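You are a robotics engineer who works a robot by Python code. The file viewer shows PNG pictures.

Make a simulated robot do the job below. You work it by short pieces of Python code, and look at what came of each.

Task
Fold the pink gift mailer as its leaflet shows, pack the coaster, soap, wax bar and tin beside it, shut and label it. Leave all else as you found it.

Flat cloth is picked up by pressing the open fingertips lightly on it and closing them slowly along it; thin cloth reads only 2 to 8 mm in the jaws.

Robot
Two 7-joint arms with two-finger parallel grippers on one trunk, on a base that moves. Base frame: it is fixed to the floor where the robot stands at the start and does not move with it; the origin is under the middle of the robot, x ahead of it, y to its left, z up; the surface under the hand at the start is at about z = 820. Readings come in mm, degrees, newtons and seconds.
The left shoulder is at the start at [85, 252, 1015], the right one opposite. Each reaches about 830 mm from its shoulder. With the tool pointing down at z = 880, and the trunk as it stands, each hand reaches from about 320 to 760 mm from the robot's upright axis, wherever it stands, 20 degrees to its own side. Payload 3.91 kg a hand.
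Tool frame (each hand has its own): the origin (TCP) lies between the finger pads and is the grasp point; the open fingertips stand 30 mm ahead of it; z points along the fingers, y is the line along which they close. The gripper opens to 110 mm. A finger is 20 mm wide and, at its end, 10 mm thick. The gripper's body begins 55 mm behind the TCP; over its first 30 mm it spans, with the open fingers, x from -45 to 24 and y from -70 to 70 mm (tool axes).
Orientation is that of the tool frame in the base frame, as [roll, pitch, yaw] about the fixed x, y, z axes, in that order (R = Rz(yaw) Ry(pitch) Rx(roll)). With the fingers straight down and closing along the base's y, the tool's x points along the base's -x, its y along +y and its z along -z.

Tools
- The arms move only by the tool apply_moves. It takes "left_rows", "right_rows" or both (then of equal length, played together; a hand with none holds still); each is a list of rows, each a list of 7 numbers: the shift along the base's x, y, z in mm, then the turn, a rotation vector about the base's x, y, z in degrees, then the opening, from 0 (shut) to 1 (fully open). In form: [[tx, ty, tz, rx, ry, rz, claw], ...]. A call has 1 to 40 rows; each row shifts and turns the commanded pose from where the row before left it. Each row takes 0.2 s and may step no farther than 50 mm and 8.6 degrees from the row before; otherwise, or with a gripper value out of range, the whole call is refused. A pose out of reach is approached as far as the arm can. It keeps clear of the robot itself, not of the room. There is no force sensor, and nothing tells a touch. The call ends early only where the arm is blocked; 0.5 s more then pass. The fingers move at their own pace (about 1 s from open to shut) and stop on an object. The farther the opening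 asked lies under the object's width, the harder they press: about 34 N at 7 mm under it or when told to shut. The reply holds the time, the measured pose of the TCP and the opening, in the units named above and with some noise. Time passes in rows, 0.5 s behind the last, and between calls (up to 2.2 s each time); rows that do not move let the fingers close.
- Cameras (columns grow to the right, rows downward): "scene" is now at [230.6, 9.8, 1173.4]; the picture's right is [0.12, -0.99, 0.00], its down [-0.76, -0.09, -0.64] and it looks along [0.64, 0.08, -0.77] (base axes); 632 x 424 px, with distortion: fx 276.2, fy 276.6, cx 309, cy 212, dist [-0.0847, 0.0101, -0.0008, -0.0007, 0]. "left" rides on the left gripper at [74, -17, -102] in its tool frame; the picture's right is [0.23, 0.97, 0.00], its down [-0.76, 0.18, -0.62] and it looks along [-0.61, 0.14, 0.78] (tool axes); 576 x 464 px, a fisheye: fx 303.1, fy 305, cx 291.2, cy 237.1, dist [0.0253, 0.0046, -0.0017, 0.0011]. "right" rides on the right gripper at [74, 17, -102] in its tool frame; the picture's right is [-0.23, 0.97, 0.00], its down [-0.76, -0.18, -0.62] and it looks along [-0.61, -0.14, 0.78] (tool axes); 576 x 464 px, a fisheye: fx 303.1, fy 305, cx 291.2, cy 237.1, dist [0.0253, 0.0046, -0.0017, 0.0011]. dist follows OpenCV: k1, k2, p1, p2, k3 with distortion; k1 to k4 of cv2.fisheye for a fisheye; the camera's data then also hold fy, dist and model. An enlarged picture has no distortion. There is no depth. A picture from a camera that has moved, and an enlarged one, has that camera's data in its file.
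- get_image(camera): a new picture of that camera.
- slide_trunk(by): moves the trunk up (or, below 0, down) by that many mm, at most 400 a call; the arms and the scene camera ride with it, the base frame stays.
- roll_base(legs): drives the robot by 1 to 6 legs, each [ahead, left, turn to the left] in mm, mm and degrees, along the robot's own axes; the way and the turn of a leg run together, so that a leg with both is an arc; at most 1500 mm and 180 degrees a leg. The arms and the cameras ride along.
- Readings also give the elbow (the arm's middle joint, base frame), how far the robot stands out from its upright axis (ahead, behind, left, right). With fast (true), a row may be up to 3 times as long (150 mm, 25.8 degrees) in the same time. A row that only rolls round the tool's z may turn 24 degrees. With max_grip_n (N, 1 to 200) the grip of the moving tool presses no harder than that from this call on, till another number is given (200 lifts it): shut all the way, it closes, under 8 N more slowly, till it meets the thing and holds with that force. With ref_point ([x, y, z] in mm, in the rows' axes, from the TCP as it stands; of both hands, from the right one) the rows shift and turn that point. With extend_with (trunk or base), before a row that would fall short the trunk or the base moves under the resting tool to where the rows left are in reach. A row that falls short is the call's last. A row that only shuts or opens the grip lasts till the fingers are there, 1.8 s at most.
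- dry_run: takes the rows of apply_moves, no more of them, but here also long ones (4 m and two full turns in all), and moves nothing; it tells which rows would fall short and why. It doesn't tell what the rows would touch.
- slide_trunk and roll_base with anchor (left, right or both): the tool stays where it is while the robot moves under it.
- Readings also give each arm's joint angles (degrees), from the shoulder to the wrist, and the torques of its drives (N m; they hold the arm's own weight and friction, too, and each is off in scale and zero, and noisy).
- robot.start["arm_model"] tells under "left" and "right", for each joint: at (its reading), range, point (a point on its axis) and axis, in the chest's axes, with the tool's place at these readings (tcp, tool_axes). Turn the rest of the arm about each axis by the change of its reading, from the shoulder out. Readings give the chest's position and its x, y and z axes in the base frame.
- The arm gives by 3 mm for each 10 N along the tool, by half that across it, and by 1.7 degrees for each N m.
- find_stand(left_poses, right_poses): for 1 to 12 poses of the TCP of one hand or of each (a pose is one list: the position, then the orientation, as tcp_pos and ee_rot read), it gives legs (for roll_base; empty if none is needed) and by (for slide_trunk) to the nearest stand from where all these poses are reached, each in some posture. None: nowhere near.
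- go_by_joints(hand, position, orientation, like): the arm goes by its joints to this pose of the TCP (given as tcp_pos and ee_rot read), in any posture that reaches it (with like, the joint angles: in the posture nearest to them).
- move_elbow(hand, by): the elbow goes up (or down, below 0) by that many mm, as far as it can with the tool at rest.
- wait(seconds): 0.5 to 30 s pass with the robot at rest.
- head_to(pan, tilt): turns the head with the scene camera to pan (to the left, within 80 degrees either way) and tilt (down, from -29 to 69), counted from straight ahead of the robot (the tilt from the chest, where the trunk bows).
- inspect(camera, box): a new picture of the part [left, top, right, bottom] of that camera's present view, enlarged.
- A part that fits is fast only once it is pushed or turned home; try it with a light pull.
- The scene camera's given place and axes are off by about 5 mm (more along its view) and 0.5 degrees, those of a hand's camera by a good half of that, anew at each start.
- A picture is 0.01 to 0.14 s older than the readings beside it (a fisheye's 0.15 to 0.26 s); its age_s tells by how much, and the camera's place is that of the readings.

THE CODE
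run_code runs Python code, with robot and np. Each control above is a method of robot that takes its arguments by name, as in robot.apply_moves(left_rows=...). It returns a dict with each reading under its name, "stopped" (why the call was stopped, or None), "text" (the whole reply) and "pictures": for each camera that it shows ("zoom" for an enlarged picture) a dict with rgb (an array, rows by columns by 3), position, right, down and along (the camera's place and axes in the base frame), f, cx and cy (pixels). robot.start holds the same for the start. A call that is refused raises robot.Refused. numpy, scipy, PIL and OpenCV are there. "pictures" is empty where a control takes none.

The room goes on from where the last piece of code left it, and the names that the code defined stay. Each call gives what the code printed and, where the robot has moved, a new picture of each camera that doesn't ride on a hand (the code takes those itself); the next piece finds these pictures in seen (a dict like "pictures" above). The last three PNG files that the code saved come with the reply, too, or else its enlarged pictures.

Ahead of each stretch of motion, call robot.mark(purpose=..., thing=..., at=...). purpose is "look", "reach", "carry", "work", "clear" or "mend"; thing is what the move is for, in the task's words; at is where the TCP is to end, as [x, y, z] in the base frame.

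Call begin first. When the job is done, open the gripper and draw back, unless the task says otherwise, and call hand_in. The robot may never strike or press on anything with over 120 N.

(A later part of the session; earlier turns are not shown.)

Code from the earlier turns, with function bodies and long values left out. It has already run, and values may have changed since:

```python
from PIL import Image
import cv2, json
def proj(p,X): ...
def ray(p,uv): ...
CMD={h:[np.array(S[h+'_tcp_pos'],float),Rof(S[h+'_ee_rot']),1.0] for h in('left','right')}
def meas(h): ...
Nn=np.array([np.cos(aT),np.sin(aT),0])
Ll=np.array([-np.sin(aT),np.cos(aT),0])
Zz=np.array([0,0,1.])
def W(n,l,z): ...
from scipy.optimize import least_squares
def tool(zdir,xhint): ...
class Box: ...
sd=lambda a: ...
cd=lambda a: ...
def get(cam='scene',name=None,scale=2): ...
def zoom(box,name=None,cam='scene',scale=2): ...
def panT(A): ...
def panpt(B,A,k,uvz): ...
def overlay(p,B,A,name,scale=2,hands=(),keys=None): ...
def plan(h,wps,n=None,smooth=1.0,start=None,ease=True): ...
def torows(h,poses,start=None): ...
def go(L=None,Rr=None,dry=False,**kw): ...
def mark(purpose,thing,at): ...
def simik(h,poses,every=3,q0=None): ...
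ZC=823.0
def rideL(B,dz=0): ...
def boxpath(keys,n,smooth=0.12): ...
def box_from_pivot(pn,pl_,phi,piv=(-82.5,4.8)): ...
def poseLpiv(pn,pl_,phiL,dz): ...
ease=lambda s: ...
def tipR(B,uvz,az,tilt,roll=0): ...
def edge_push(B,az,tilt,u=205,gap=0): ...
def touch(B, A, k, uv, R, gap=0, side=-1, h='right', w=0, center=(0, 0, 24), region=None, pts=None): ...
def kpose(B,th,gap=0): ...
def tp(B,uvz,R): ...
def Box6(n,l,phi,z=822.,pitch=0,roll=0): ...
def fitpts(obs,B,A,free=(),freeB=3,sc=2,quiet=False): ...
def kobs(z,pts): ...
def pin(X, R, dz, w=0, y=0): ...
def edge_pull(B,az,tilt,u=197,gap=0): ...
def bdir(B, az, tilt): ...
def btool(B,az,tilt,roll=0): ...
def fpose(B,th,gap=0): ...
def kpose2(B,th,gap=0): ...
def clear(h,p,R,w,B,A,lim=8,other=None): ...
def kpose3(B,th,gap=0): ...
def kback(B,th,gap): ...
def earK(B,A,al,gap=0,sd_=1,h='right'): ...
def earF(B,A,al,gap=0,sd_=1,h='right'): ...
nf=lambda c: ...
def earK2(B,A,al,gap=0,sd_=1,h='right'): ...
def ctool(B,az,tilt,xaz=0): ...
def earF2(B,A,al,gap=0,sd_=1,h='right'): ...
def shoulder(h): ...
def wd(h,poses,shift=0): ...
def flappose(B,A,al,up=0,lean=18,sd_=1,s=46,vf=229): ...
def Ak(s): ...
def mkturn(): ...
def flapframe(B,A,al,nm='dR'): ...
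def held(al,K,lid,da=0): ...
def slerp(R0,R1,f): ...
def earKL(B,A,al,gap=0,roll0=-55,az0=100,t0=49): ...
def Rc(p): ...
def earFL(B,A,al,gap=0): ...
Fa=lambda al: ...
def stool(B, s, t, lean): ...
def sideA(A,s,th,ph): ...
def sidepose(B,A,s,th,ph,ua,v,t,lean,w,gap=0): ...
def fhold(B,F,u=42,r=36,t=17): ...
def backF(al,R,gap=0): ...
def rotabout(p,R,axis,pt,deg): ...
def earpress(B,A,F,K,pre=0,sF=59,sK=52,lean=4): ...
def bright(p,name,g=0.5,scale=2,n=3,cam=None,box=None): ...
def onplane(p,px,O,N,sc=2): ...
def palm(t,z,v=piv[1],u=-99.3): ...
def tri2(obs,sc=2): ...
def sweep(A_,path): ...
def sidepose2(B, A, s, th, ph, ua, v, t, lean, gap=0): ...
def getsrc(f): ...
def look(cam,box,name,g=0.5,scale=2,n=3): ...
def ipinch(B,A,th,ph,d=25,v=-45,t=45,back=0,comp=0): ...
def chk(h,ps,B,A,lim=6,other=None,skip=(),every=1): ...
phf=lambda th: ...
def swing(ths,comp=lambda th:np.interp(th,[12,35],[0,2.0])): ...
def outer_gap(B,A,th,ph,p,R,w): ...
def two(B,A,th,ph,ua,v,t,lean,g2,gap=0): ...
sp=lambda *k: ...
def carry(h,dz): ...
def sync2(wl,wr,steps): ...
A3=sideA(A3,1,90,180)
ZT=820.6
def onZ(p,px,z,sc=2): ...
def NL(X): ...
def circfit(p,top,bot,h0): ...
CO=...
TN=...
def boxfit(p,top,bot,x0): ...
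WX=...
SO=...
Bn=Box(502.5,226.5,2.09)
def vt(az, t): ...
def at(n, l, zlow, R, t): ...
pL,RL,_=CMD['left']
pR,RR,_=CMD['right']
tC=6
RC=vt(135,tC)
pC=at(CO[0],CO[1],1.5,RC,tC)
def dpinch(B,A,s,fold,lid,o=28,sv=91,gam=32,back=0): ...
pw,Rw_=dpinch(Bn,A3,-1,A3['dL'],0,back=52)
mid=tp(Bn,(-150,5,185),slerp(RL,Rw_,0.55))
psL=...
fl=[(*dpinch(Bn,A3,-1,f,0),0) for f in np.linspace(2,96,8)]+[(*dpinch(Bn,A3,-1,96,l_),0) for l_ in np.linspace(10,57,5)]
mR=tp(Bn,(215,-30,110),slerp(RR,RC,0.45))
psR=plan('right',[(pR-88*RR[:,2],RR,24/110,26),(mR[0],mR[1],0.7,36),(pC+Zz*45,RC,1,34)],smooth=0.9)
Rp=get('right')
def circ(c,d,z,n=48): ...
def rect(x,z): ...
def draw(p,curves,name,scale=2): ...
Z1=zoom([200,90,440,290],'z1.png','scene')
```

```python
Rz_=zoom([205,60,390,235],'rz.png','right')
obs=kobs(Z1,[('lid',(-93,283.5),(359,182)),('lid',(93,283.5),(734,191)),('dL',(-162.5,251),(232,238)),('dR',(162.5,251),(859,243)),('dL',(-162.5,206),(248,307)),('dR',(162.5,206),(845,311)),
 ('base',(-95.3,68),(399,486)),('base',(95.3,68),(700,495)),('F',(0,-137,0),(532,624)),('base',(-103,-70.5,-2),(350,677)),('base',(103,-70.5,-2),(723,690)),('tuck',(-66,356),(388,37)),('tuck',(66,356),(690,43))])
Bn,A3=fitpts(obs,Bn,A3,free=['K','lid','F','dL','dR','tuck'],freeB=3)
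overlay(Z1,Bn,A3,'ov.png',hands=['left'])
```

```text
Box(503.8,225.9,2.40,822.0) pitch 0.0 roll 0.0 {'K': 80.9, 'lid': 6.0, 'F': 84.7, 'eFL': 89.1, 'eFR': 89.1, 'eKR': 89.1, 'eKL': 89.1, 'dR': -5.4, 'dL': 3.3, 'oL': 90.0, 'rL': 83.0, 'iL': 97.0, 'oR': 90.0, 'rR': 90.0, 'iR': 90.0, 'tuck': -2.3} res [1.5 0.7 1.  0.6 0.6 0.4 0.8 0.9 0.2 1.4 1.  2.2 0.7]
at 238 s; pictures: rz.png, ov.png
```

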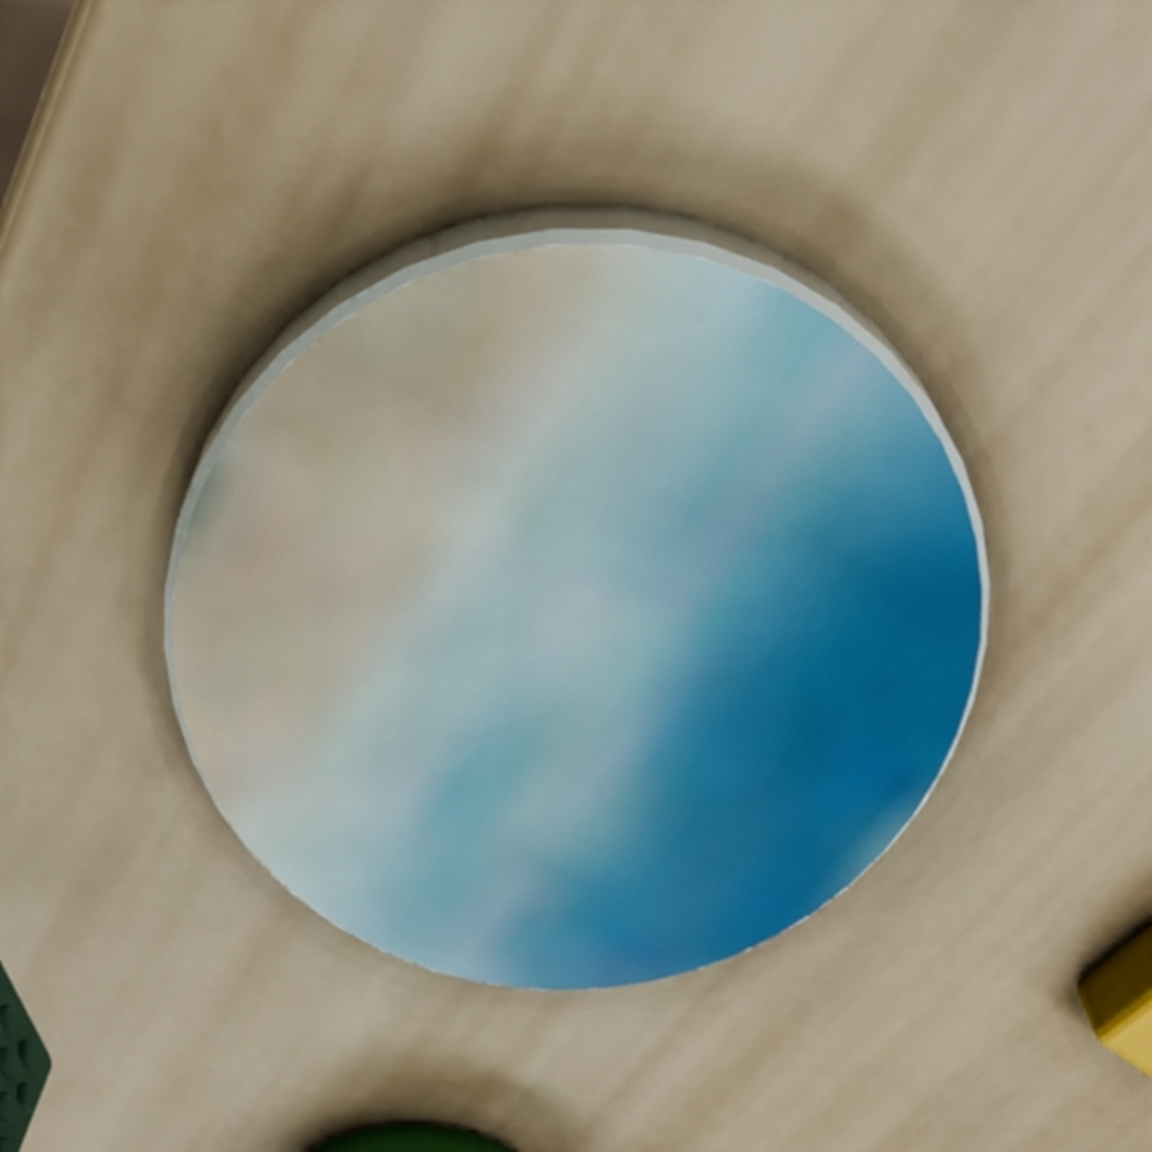

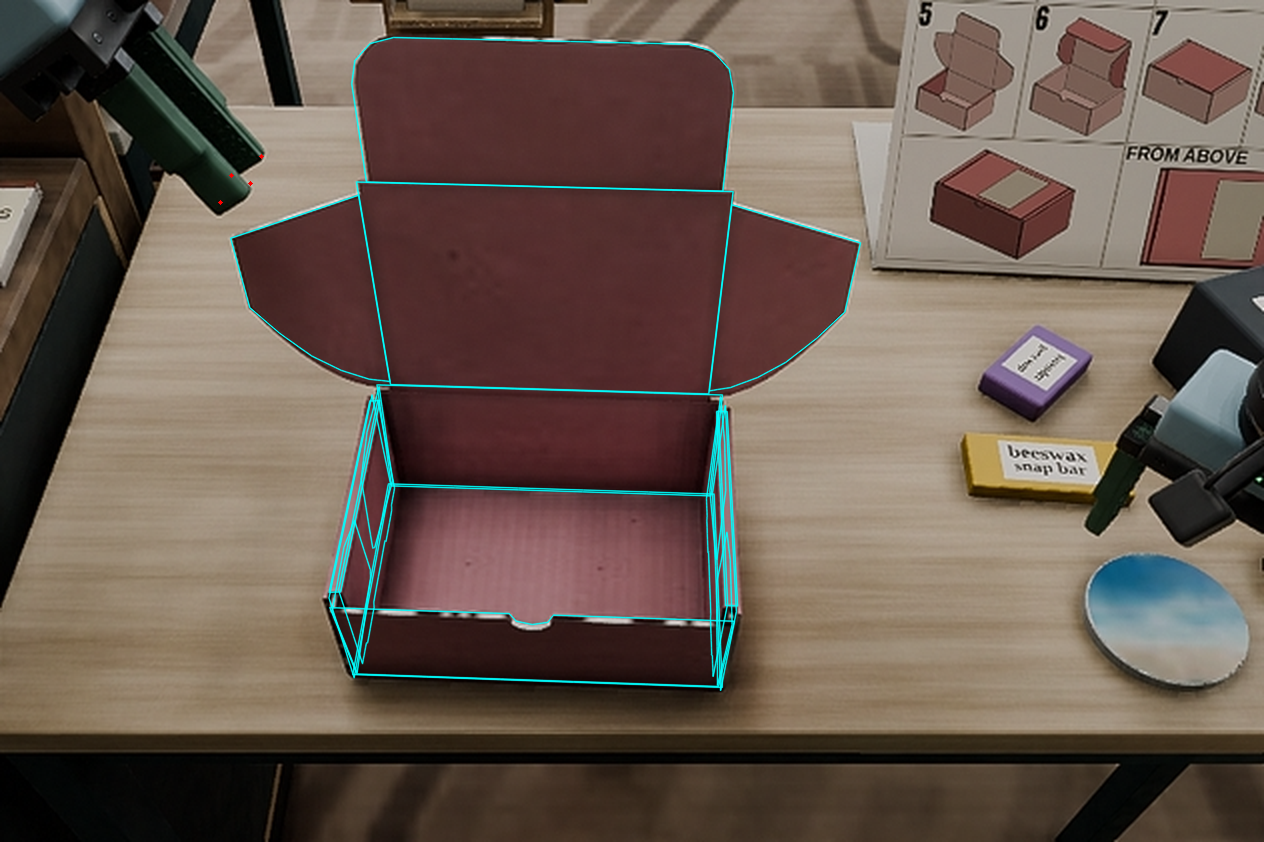

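```python
Bn,A3=fitpts(obs,Bn,dict(A3,lid=0,tuck=0,K=85),free=['K','F','dL','dR'],freeB=3)
pts=[(164,630),(190,485),(280,352),(420,262),(585,228),(760,262),(900,365),(990,590),(950,755),(835,900),(580,989),(380,950),(230,825)]
P=np.array([NL(onZ(Rz_,q,ZT+7.5))[:2] for q in pts])
o=least_squares(lambda x:np.hypot(*(P-x[:2]).T)-x[2],[470,-130,45.]); print(o.x.round(1),np.abs(o.fun).max().round(2))
print('tin',NL(onZ(Rp,(538,535),ZT+14.5)).round(1))
print('wax',[NL(onZ(Rp,q,ZT+10.4)).round(1) for q in [(988,255),(1037,331),(843,486),(779,437)]], rect(WX,ZT)[[0,8,16,24]]@np.c_[Nn,Ll])
print(ZC,Bn.z)
```

```text
Box(503.9,225.8,2.42,822.0) pitch 0.0 roll 0.0 {'K': 84.9, 'lid': 0.0, 'F': 84.6, 'eFL': 89.1, 'eFR': 89.1, 'eKR': 89.1, 'eKL': 89.1, 'dR': -7.5, 'dL': 1.5, 'oL': 90.0, 'rL': 83.0, 'iL': 97.0, 'oR': 90.0, 'rR': 90.0, 'iR': 90.0, 'tuck': 0.0} res [1.6 0.5 1.2 0.8 0.5 0.8 0.9 1.  0.1 1.5 0.9 2.2 0.6]
[ 475.7 -131.1   44.2] 0.33
tin [ 507.1 -224.4  835.1]
wax [array([567. , -41.6, 831. ]), array([611.4, -44.8, 831. ]), array([ 601.6, -142.7,  831. ]), array([ 558.3, -138.4,  831. ])] [[ 566.31405647  -40.58896841]
 [ 611.69840693  -44.77476698]
 [ 602.54330805 -144.03855358]
 [ 557.15895759 -139.85275501]]
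823.0 822.0
at 238 s; pictures: none, as the robot has not moved
```

```python
CO=np.array([475.3,-131.2,44.3,8.0]); TN[:2]=[506.8,-225.0]
err=meas('right')[0]-CMD['right'][0]
pC=at(CO[0],CO[1],1.5,RC,tC)-err*np.array([1,1,0])
def inbox(B,u,v,zlow,az,t):
    R=vt(az,t); return B.p(u,v,0)*np.array([1,1,0])+Zz*(ZC+zlow+10*sd(t))-30*R[:,2],R
for az,u,v in ((145,-40,-6),(150,-39,-4),(155,-38,-2)):
    p,R=inbox(Bn,u,v,1.5,az,tC); print(az,clear('right',p,R,96,Bn,A3,12,other=('left',*meas('left'),26)),clear('right',p+Zz*90,R,96,Bn,A3,12,other=('left',*meas('left'),26)))
ps=plan('right',[(pC+Zz*12,RC,1,16),(pC,RC,1,7)],smooth=0.6)+[(pC,RC,80/110)]
mark('reach','coaster',pC)
r=go(None,ps,max_grip_n=28)
Rp=get('right','r.png')
```

```text
145 {'f+:base': 2.5, 'f+:eKL': 0.0, 'f+:oL': 0.0, 'f+:rL': 0.0, 'f+:iL': 0.0, 'f+:table': 4.2, 'f-:base': 2.5, 'f-:table': 4.2, 'body:oL': 6.5, 'body:rL': 4.9, 'body:iL': 5.7} {}
150 {'f+:base': 2.5, 'f+:eKL': 0.0, 'f+:oL': 0.0, 'f+:rL': 0.0, 'f+:iL': 0.0, 'f+:table': 4.2, 'f-:base': 2.5, 'f-:table': 4.2, 'body:oL': 6.7, 'body:rL': 5.2, 'body:iL': 5.8} {'f+:rL': 12.0}
155 {'f+:base': 2.5, 'f+:eKL': 0.4, 'f+:oL': 0.0, 'f+:rL': 0.0, 'f+:iL': 0.0, 'f+:table': 4.2, 'f-:base': 2.5, 'f-:table': 4.2, 'body:oL': 6.5, 'body:rL': 5.0, 'body:iL': 5.8} {'f+:rL': 11.9}
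left tcp [ 700.9  125.6 1061.5] rot [-173.6, 31.5, 70.8] w 25.5 err [ 0.9 -0.6  1.1] 0.4 q [96.4, 23.4, -56.6, 52.0, 94.2, -95.4, -60.8]
right tcp [ 385.9 -302.2  853.5] rot [179.8, 5.9, 112.5] w 86.1 err [-1.9 -0.2  0.5] 0.4 q [108.4, 49.9, -119.4, 92.8, 81.5, -60.4, 91.2]
at 241 s; pictures: scene, r.png
```

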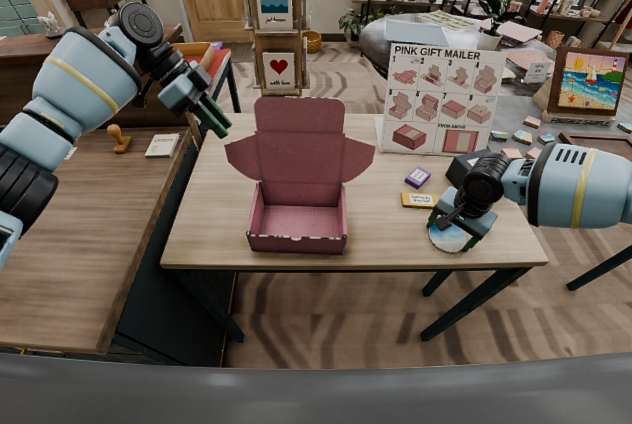

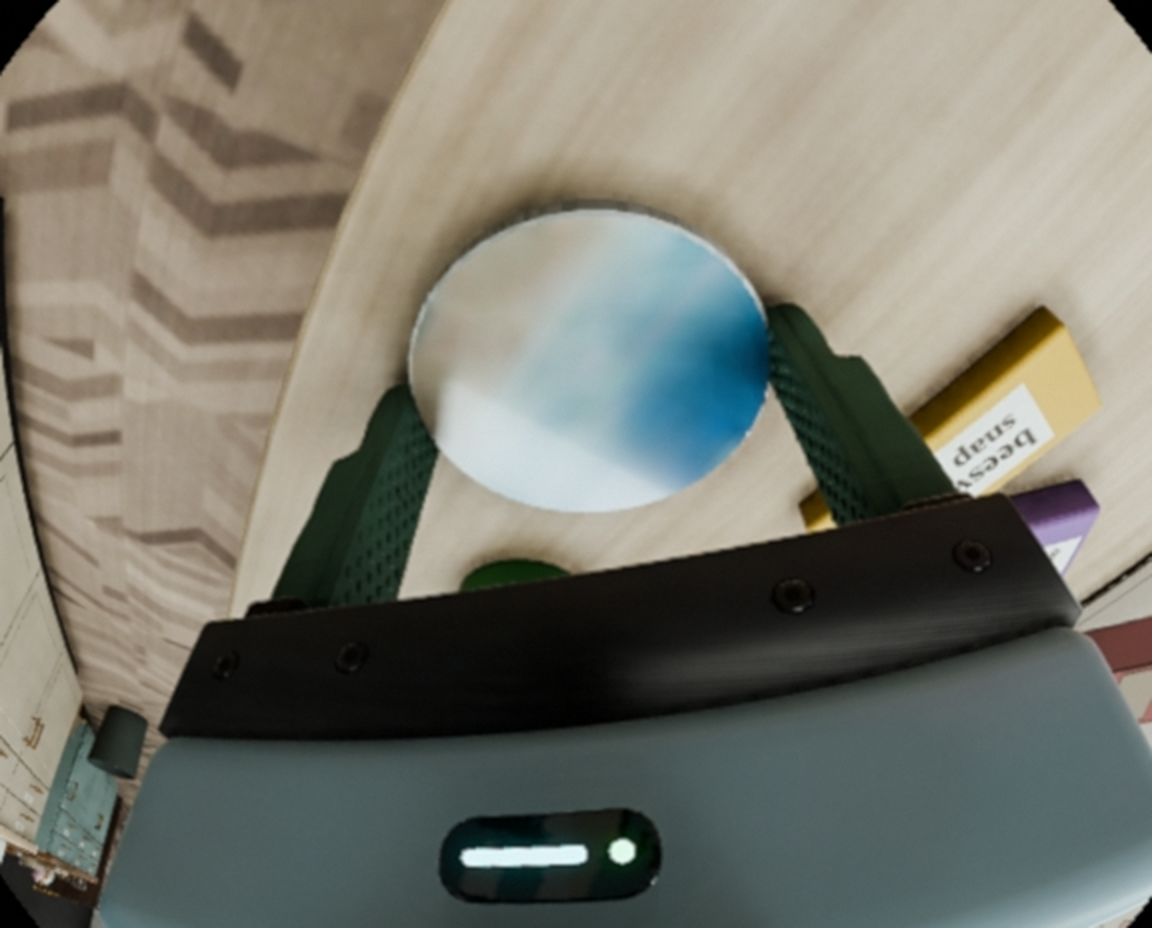

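```python
Lw=('left',*meas('left'),26)
for az,u,v in ((135,-34,-4),(130,-37,-4),(125,-40,-2),(135,-32,-4),(140,-30,-2),(182,-26,2)):
    p,R=inbox(Bn,u,v,1.5,az,tC)
    c={}
    for dz in (0,30,60,90):
        for k,d in clear('right',p+Zz*dz,R,95,Bn,A3,12,other=Lw).items():
            if 'base' not in k and 'table' not in k: c[k]=min(c.get(k,99),d)
    print(az,u,v,c)
p,R=inbox(Bn,-37,-4,1.5,130,tC)
ps=plan('right',[(pC+Zz*60,RC,0.7,30),(p+Zz*100,R,0.7,40),(p,R,0.7,30)])
simik('right',ps,4); print(robot.dry_run(right_rows=torows('right',ps))['text'])
```

```text
135 -34 -4 {'f+:eKL': 8.0, 'f+:oL': 8.5, 'f+:rL': 3.4, 'f+:iL': 2.5, 'body:F': 11.2, 'body:oL': 7.2, 'body:rL': 5.0, 'body:iL': 5.8}
130 -37 -4 {'f+:eKL': 7.4, 'f+:oL': 8.1, 'f+:rL': 3.0, 'f+:iL': 2.2, 'f-:F': 11.7, 'body:F': 10.2, 'body:oL': 6.7, 'body:rL': 4.9, 'body:iL': 5.7}
125 -40 -2 {'f+:eKL': 7.2, 'f+:oL': 8.2, 'f+:rL': 3.1, 'f+:iL': 2.2, 'f-:F': 11.5, 'body:F': 10.8, 'body:oL': 6.5, 'body:rL': 4.9, 'body:iL': 5.7}
135 -32 -4 {'f+:eKL': 10.0, 'f+:oL': 10.5, 'f+:rL': 5.4, 'f+:iL': 4.5, 'body:F': 11.2, 'body:oL': 8.3, 'body:rL': 4.9, 'body:iL': 5.7}
140 -30 -2 {'f+:eKL': 9.8, 'f+:oL': 10.3, 'f+:rL': 5.2, 'f+:iL': 4.4, 'body:oL': 8.9, 'body:rL': 5.0, 'body:iL': 5.7}
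182 -26 2 {'f+:rL': 8.4, 'f+:iL': 7.5}
0 [ 105.   51. -113.   93.   80.  -64.   91.] err 0.0 0.0 elbow [ 238. -280. 1184.] wrist [ 460. -114. 1050.]
4 [103.  46. -99.  98.  78. -78.  99.] err 0.0 0.0 elbow [ 258. -259. 1180.] wrist [ 465.  -41. 1110.]
8 [103.  25. -96.  90.  80. -84. 114.] err 0.0 0.0 elbow [ 321. -153. 1175.] wrist [ 475.  110. 1126.]
12 [104.   0. -96.  68.  83. -86. 118.] err 0.0 0.0 elbow [ 341.  -12. 1179.] wrist [ 485.  258. 1140.]
16 [ 94.  -6. -97.  55.  75. -80. 114.] err 0.0 0.0 elbow [ 325.   27. 1122.] wrist [ 487.  280. 1053.]
17 [ 92.  -7. -96.  54.  74. -80. 114.] err 0.0 0.0 elbow [ 323.   29. 1115.] wrist [ 487.  280. 1044.]
every row is in reach
at 241 s; pictures: scene
```

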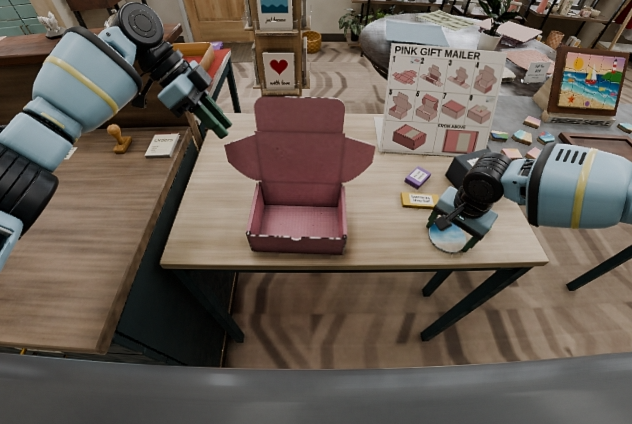

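```python
GC=80/110
pP,RP=inbox(Bn,-37,-2,2.0,125,tC)
v1=pC+Zz*40+Ll*10; v2=inbox(Bn,185,-12,102,131,tC); v3=(pP+Zz*100+Bn.d(8,0,0),RP)
ps=plan('right',[(v1,RC,GC,22),(v2[0],v2[1],GC,42),(v3[0],RP,GC,42),(pP+Zz*70,RP,GC,24),(pP+Zz*12,RP,GC,24)],smooth=0.9)
chk('right',ps[6:],Bn,A3,12,other=Lw)
mark('carry','coaster',pP)
r=go(None,ps)
Rp=get('right'); overlay(Rp,Bn,A3,'r.png',keys=['base','F','K','iL','iR'])
Z1=zoom([200,90,440,290],None,'scene'); overlay(Z1,Bn,A3,'ov.png',hands=['right'])
```

```text
0 tip [186. -12. 100.] w 80 {}
1 tip [147. -10. 104.] w 80 {}
2 tip [106.  -8. 104.] w 80 {}
3 tip [ 65.  -6. 104.] w 80 {}
4 tip [ 25.  -5. 104.] w 80 {}
5 tip [-12.  -3. 102.] w 80 {}
6 tip [-32.  -2.  89.] w 80 {}
7 tip [-36.  -2.  66.] w 80 {}
8 tip [-37.  -2.  43.] w 80 {}
9 tip [-37.  -2.  24.] w 80 {}
10 tip [-37.  -2.  16.] w 80 {'f+:rL': 11.7, 'f+:iL': 10.9}
left tcp [ 701.   125.8 1061.4] rot [-173.7, 31.5, 70.5] w 25.5 err [ 1.  -0.4  1. ] 0.3 q [96.5, 23.5, -56.5, 52.2, 94.2, -95.5, -60.7]
right tcp [566.6  51.4 868.1] rot [179.6, 6.0, 102.5] w 86.1 err [1.3 1.1 0.2] 0.5 q [101.9, -8.0, -110.5, 55.5, 89.9, -72.8, 120.0]
at 244 s; pictures: scene, r.png, ov.png
```

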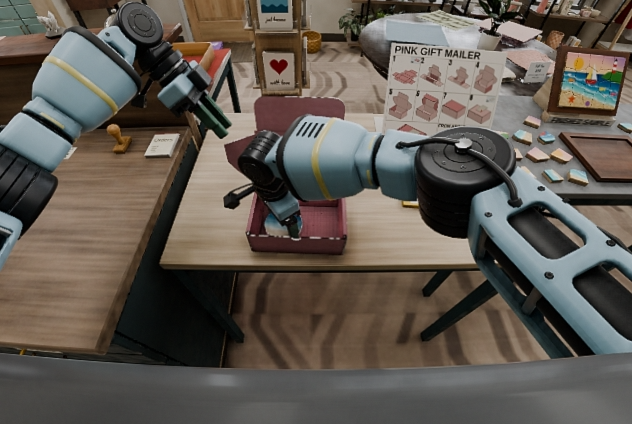

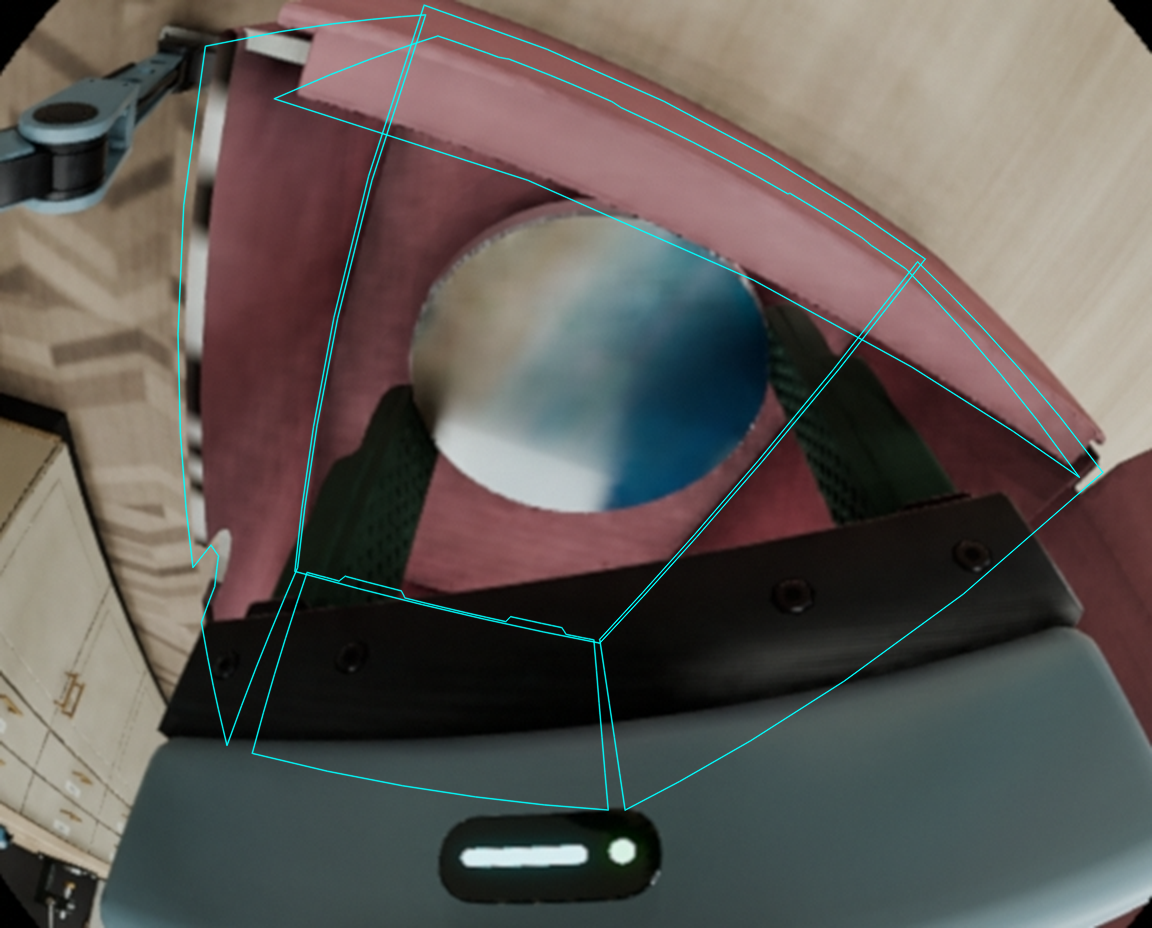

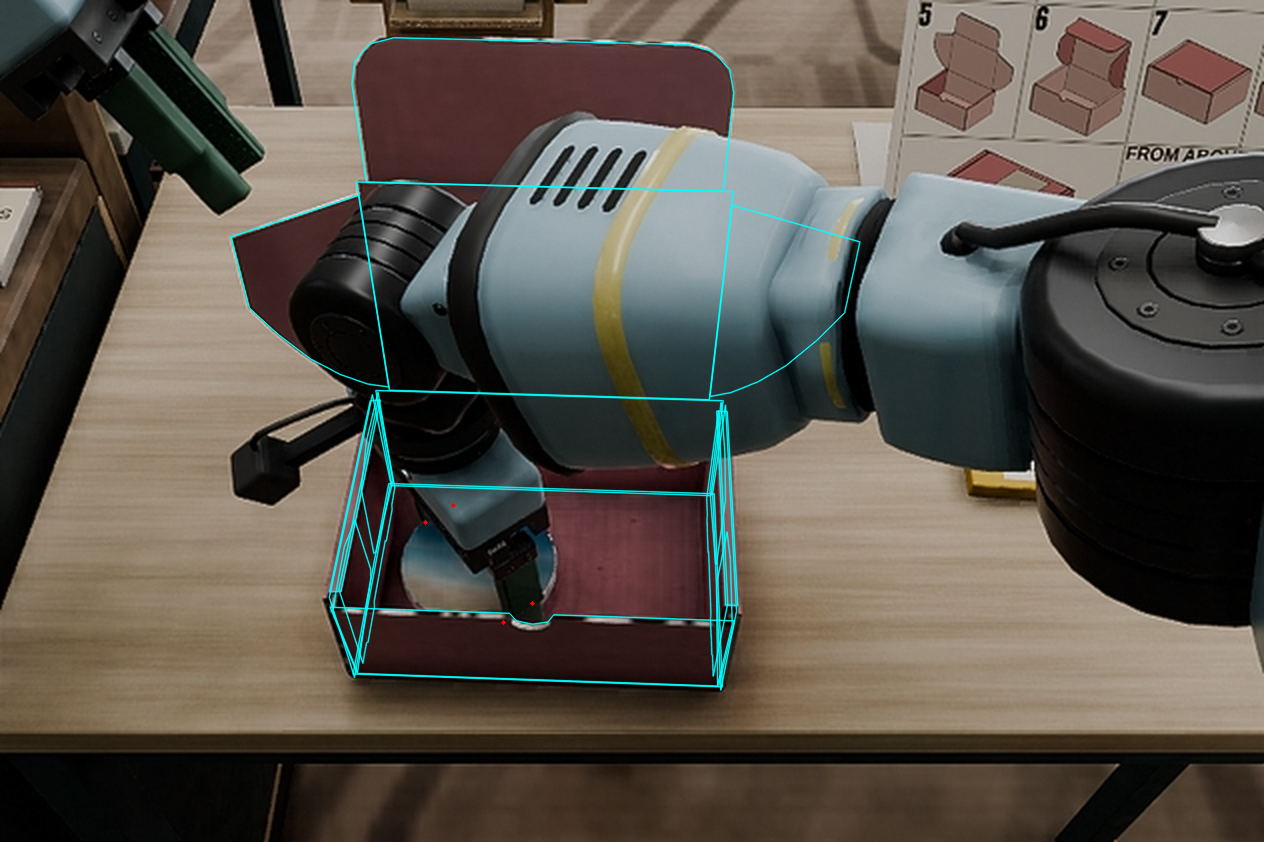

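```python
pP2=pP+Zz*-0.8
mark('carry','coaster',pP2)
ps=[(pP+Zz*5,RP,GC),(pP+Zz*1,RP,GC),(pP2,RP,GC),(pP2,RP,GC),(pP2,RP,94/110)]
r=go(None,ps)
tS=24; RS=vt(SO[2]+180,tS); pS=at(SO[0],SO[1],1.5,RS,tS)
v2=tp(Bn,(140,-2,108),slerp(RP,RS,0.5)); v3=tp(Bn,(285,40,100),RS)
ps=plan('right',[(pP+Zz*60,RP,94/110,26),(pP+Zz*104+Bn.d(10,0,0),RP,94/110,30),(v2[0],v2[1],0.7,44),(v3[0],RS,0.6,44),(pS+Zz*40,RS,62/110,36)],smooth=0.9)
chk('right',ps,Bn,A3,20,other=Lw); print(wd('right',[(pS,RS,0)]))
tx=robot.dry_run(right_rows=torows('right',ps+[(pS,RS,0.5)]))['text']; print(tx)
```

```text
left tcp [ 701.1  125.8 1061. ] rot [-173.6, 31.4, 70.7] w 25.5 err [ 1.1 -0.4  0.6] 0.4 q [96.6, 23.6, -56.5, 52.3, 94.2, -95.5, -60.5]
right tcp [565.4  49.9 854.2] rot [179.8, 5.9, 102.5] w 94.3 err [ 0.1 -0.4 -0.9] 0.4 q [101.2, -8.8, -112.3, 53.7, 91.1, -71.3, 119.2]
0 tip [-37.  -2.  12.] w 94 {'f+:base': 10.7, 'f+:K': 19.9, 'f+:eKL': 11.1, 'f+:oL': 12.3, 'f+:rL': 7.2, 'f+:iL': 6.3, 'f+:table': 12.4, 'f-:base': 10.7, 'f-:F': 12.7, 'f-:table': 12.4, 'body:F': 17.6, 'body:oL': 15.1, 'body:rL': 13.1, 'body:iL': 13.9}
1 tip [-37.  -2.  34.] w 94 {'f+:eKL': 15.0, 'f+:oL': 16.2, 'f+:rL': 11.1, 'f+:iL': 10.2, 'f-:F': 15.4}
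2 tip [-36.  -2.  60.] w 94 {'f+:eKL': 18.4, 'f+:oL': 19.4, 'f+:rL': 14.3, 'f+:iL': 13.4, 'f-:F': 18.0}
3 tip [-31.  -2.  88.] w 94 {}
4 tip [ -9.  -2. 105.] w 92 {}
5 tip [ 31.  -2. 108.] w 88 {}
6 tip [ 76.  -2. 108.] w 84 {}
7 tip [120.  -1. 108.] w 79 {}
8 tip [164.   5. 107.] w 75 {}
9 tip [206.  17. 104.] w 72 {}
10 tip [249.  30. 102.] w 69 {}
11 tip [281.  48.  96.] w 66 {}
12 tip [296.  77.  85.] w 65 {}
13 tip [305. 109.  72.] w 64 {}
14 tip [314. 141.  59.] w 63 {}
15 tip [322. 169.  48.] w 62 {}
16 tip [325. 179.  44.] w 62 {}
[621]
every row is in reach
at 246 s; pictures: scene
```

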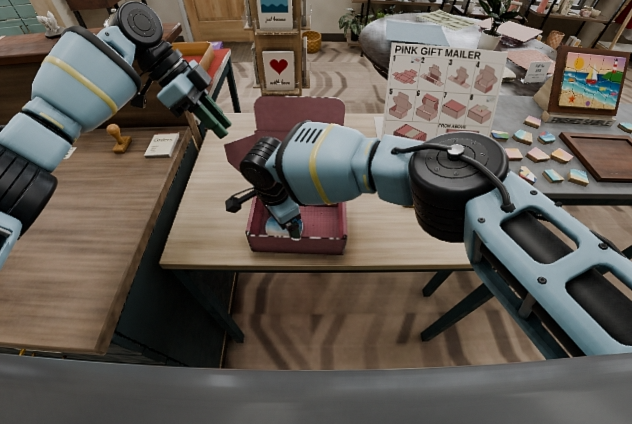

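```python
def qg(h,ps):
    g0=CMD[h][2]; out=[]; gE=ps[-1][2]
    for p,R,g in ps:
        if abs(g-gE)*110<3.3 and abs(gE-g0)*110>=0.01 and abs(ps[-1][2]-g)<=abs(gE-g0): g0=gE
        elif abs(g-g0)*110>=3.3: g0=g
        out.append((p,R,g0))
    return out
ps=qg('right',ps); print([round(g*110) for _,_,g in ps])
mark('reach','soap',pS)
r=go(None,ps)
Rp=get('right')
draw(Rp,[rect(WX,ZT+WX[5]),rect(SO,ZT+SO[5])],'r.png')
Z1=zoom([200,90,440,290],None,'scene'); overlay(Z1,Bn,A3,'ov.png')
```

```text
[94, 94, 94, 94, 94, 88, 84, 79, 75, 75, 69, 69, 62, 62, 62, 62, 62]
left tcp [ 701.   125.8 1061.2] rot [-173.7, 31.4, 70.6] w 25.5 err [ 1.  -0.4  0.8] 0.3 q [96.5, 23.5, -56.5, 52.2, 94.2, -95.5, -60.6]
right tcp [ 570.6 -347.3  893.3] rot [-180.0, 23.8, 112.5] w 61.7 err [-0.6 -1.3 -0.3] 0.2 q [105.6, 20.3, -117.8, 46.1, 83.6, -60.4, 78.4]
at 249 s; pictures: scene, r.png, ov.png
```

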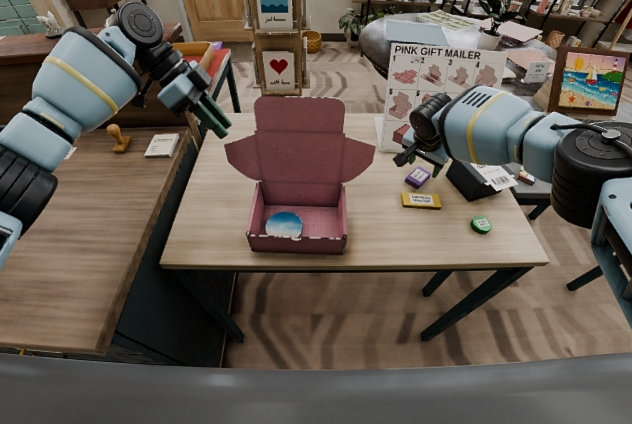

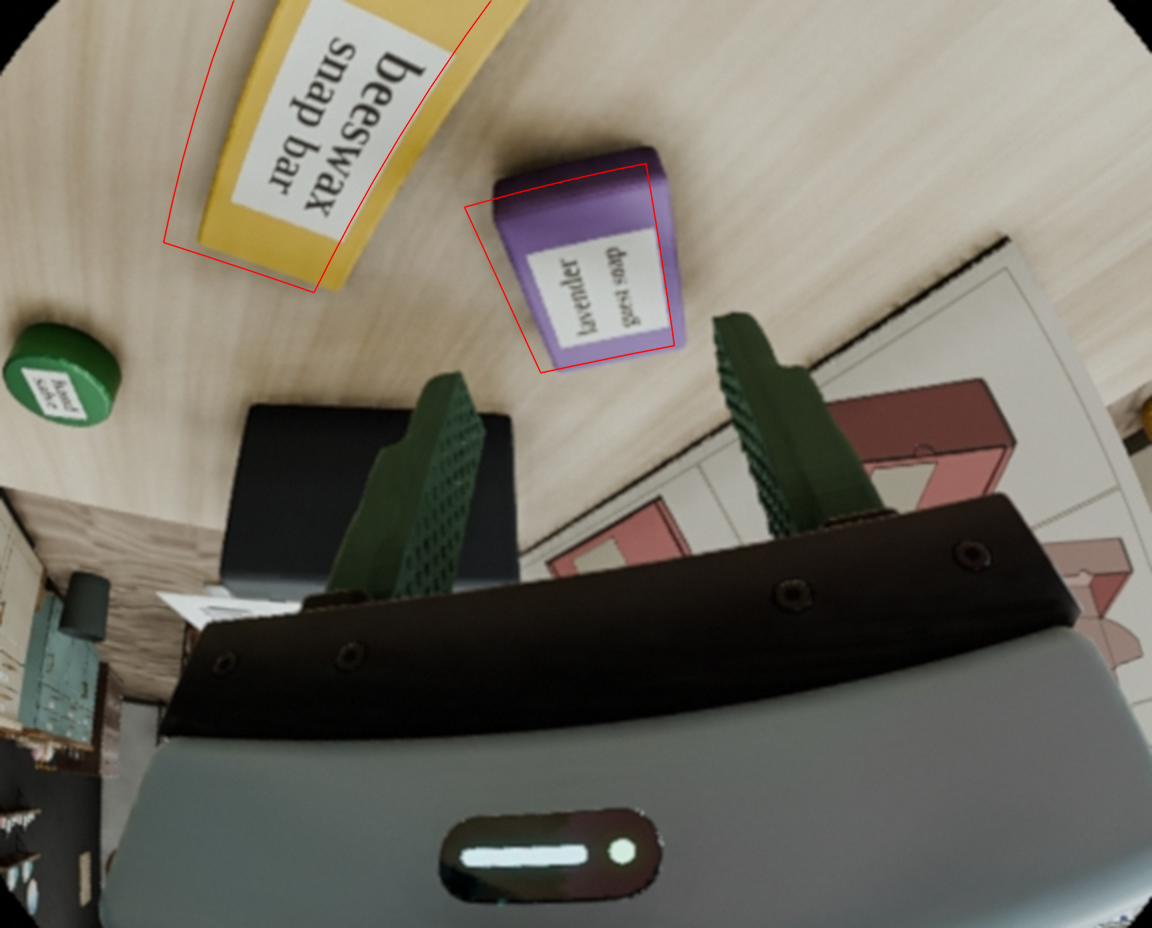

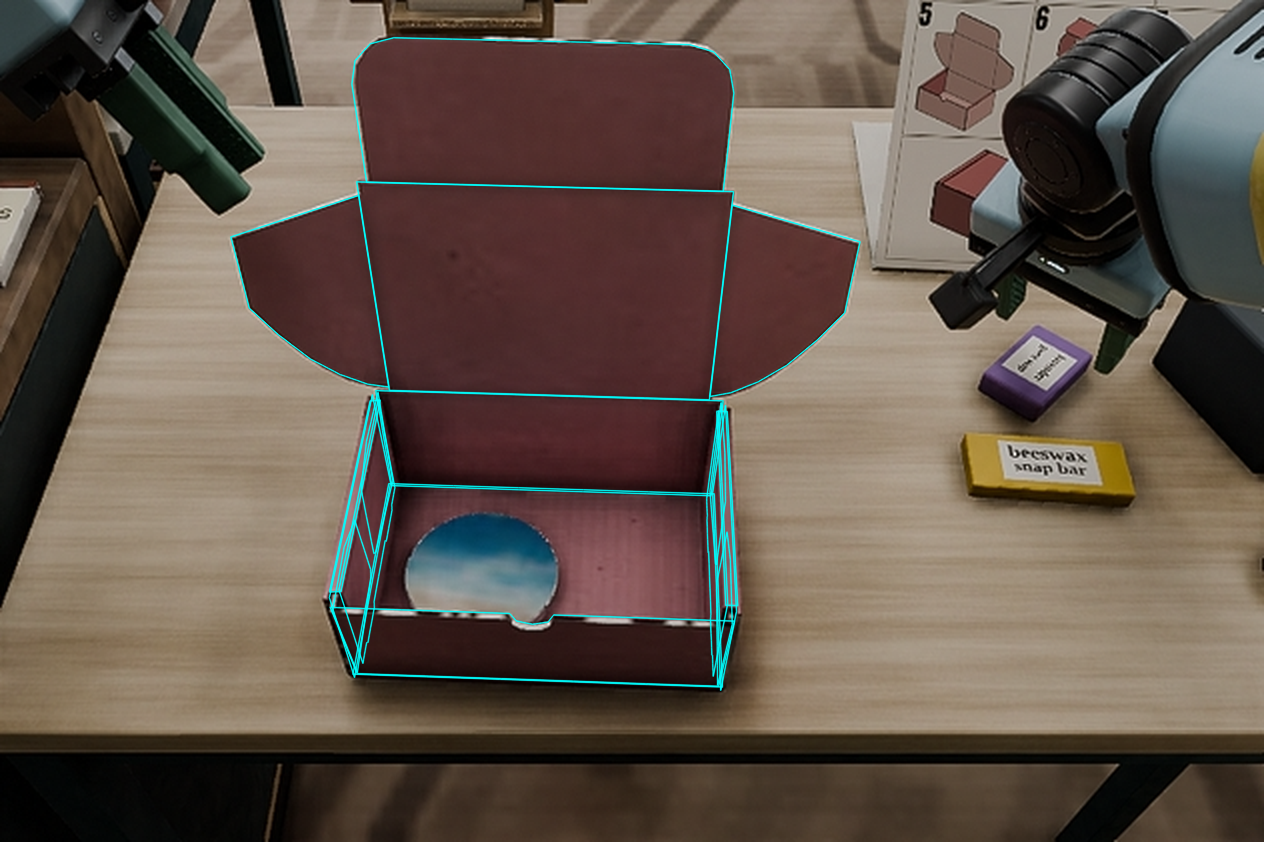

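```python
Rz_=zoom([225,60,365,200],None,'right'); draw(Rz_,[rect(SO,ZT+SO[5])],'rz.png')
print(meas('right')[0],Rz_['raw'].get('age_s'))
Zs=zoom([385,135,465,215],None,'scene'); overlay(Zs,Bn,A3,'zs.png',hands=['right'])
```

```text
[ 570.6 -347.3  893.3] 0.227
at 249 s; pictures: rz.png, zs.png
```

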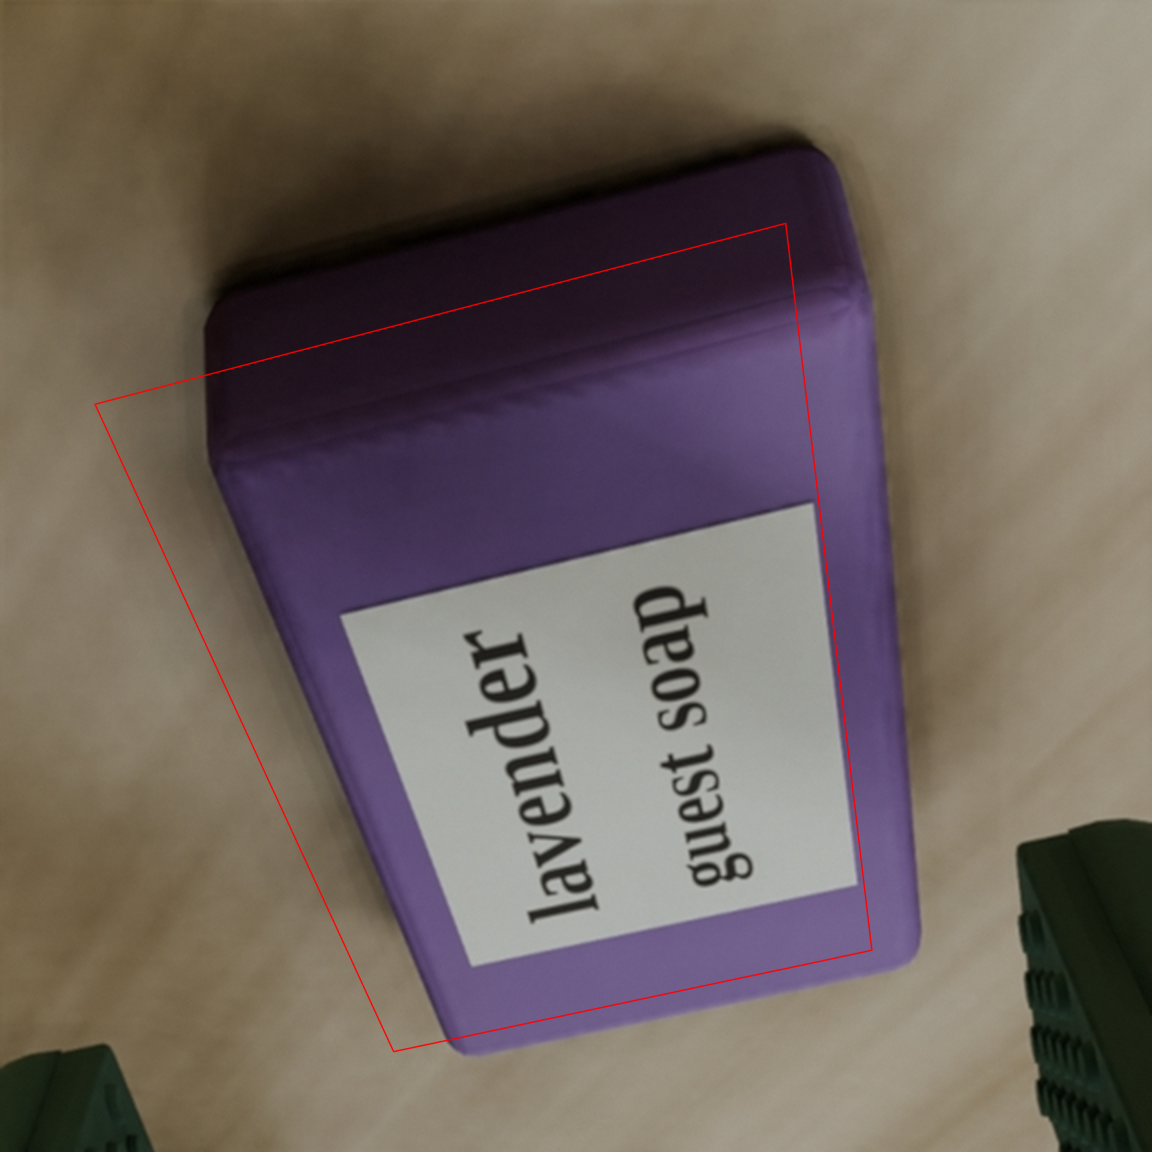

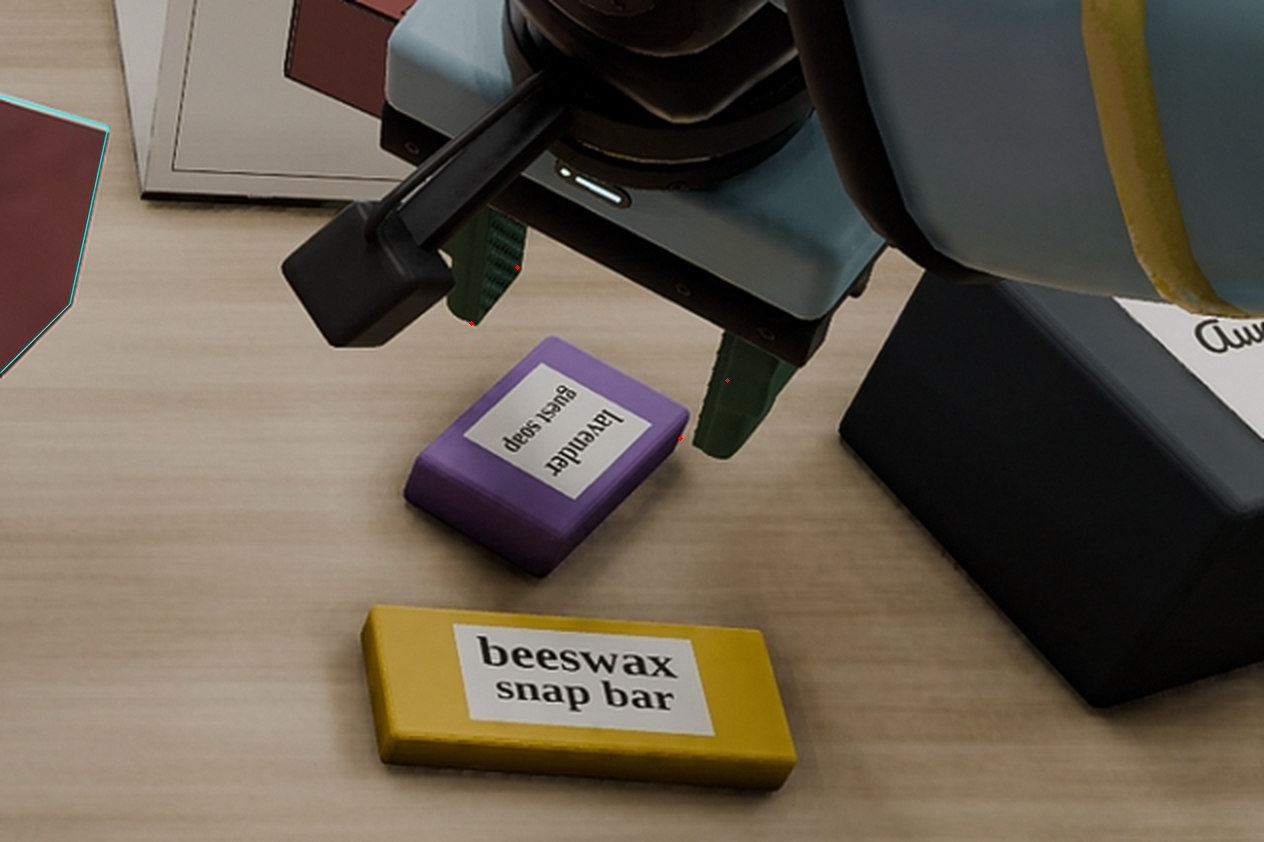

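```python
a=[(341,615),(814,502),(858,884),(471,967)]; b=[(574,499),(463,434),(542,362),(652,424)]
for qa,qb in zip(a,b):
    d1=ray(Rz_,(np.array(qa)+.5)/2-.5)[0]; d2=ray(Zs,(np.array(qb)+.5)/2-.5)[0]; o1=np.array(Rz_['position']); o2=np.array(Zs['position'])
    t=np.linalg.lstsq(np.c_[d1,-d2],o2-o1,rcond=None)[0]; print(NL(o1+t[0]*d1).round(1),NL(o2+t[1]*d2).round(1),'| on z',NL(onZ(Rz_,qa,ZT+14)).round(1),NL(onZ(Zs,qb,ZT+14)).round(1))
C=np.array([NL(onZ(Rz_,q,ZT+14))[:2] for q in a]); c=C.mean(0); e=(C[3]-C[0]+C[2]-C[1]); print(c,np.degrees(np.arctan2(e[1],e[0])),np.linalg.norm(C[1]-C[0]),np.linalg.norm(C[3]-C[0]))
C2=np.array([NL(onZ(Zs,q,ZT+14))[:2] for q in b]); print(C2.mean(0),np.linalg.norm(C2[1]-C2[0]),np.linalg.norm(C2[3]-C2[0]))
```

```text
[ 654.5 -111.1  825.8] [ 654.5 -110.9  825.5] | on z [ 650.5 -104.5  834.6] [ 645.6 -105.6  834.6]
[683.2 -87.9 821.3] [683.2 -88.6 821.7] | on z [674.4 -80.6 834.6] [670.1 -81.7 834.6]
[ 714.8 -119.5  821.2] [ 714.  -118.8  820. ] | on z [ 702.8 -108.9  834.6] [ 698.4 -110.3  834.6]
[ 684.2 -140.7  826.7] [ 683.3 -140.   825.4] | on z [ 678.7 -133.   834.6] [ 673.9 -134.2  834.6]
[ 676.58318636 -106.7304762 ] -45.10313761898157 33.87172779215098 40.13141638262815
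[ 672.01977243 -107.94985552] 34.232618871457674 40.19643133221638
at 249 s; pictures: none, as the robot has not moved
```

```python
SO[:3]=[676.2,-106.8,-45.0]
err=meas('right')[0]-CMD['right'][0]
RS=vt(135,tS); pS=at(SO[0],SO[1],2.0,RS,tS)-err*np.array([1,1,0])-2*(cd(135)*Nn+sd(135)*Ll)
ps=plan('right',[(pS+Zz*14,RS,62/110,16),(pS,RS,62/110,7)],smooth=0.6)
print(wd('right',[(pS,RS,0)]),robot.dry_run(right_rows=torows('right',ps))['text'])
GS=34/110
mark('reach','soap',pS)
r=go(None,ps+[(pS,RS,GS)],max_grip_n=24)
Rp=get('right','r.png')
for az,u,v in ((182,-27,-2),(160,-28,2),(145,-28,4)):
    p,R=inbox(Bn,u,v,8+2,az,tS)
    c={}
    for dz in (0,30,60,90):
        for k,d in clear('right',p+Zz*dz,R,52,Bn,A3,14,other=Lw).items():
            if 'base' not in k and 'table' not in k: c[k]=min(c.get(k,99),d)
    print(az,u,v,c)
```

```text
[630] every row is in reach
left tcp [ 701.   125.7 1061.2] rot [-173.6, 31.4, 70.7] w 25.5 err [ 1.  -0.5  0.8] 0.4 q [96.5, 23.5, -56.5, 52.2, 94.2, -95.5, -60.6]
right tcp [ 578.  -350.4  853.4] rot [179.8, 23.9, 112.2] w 44.4 err [-0.7 -0.7 -0.7] 0.2 q [98.8, 15.0, -115.5, 33.2, 84.1, -57.4, 73.1]
182 -27 -2 {'body:F': 13.7}
160 -28 2 {'body:F': 8.0, 'body:eFL': 7.1, 'body:oL': 4.2, 'body:rL': 2.6, 'body:iL': 3.4}
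145 -28 4 {'f+:rL': 11.6, 'f+:iL': 10.7, 'body:F': 5.4, 'body:eFL': 13.4, 'body:oL': 3.9, 'body:rL': 2.3, 'body:iL': 3.1, 'cam:F': 13.5}
at 252 s; pictures: scene, r.png
```

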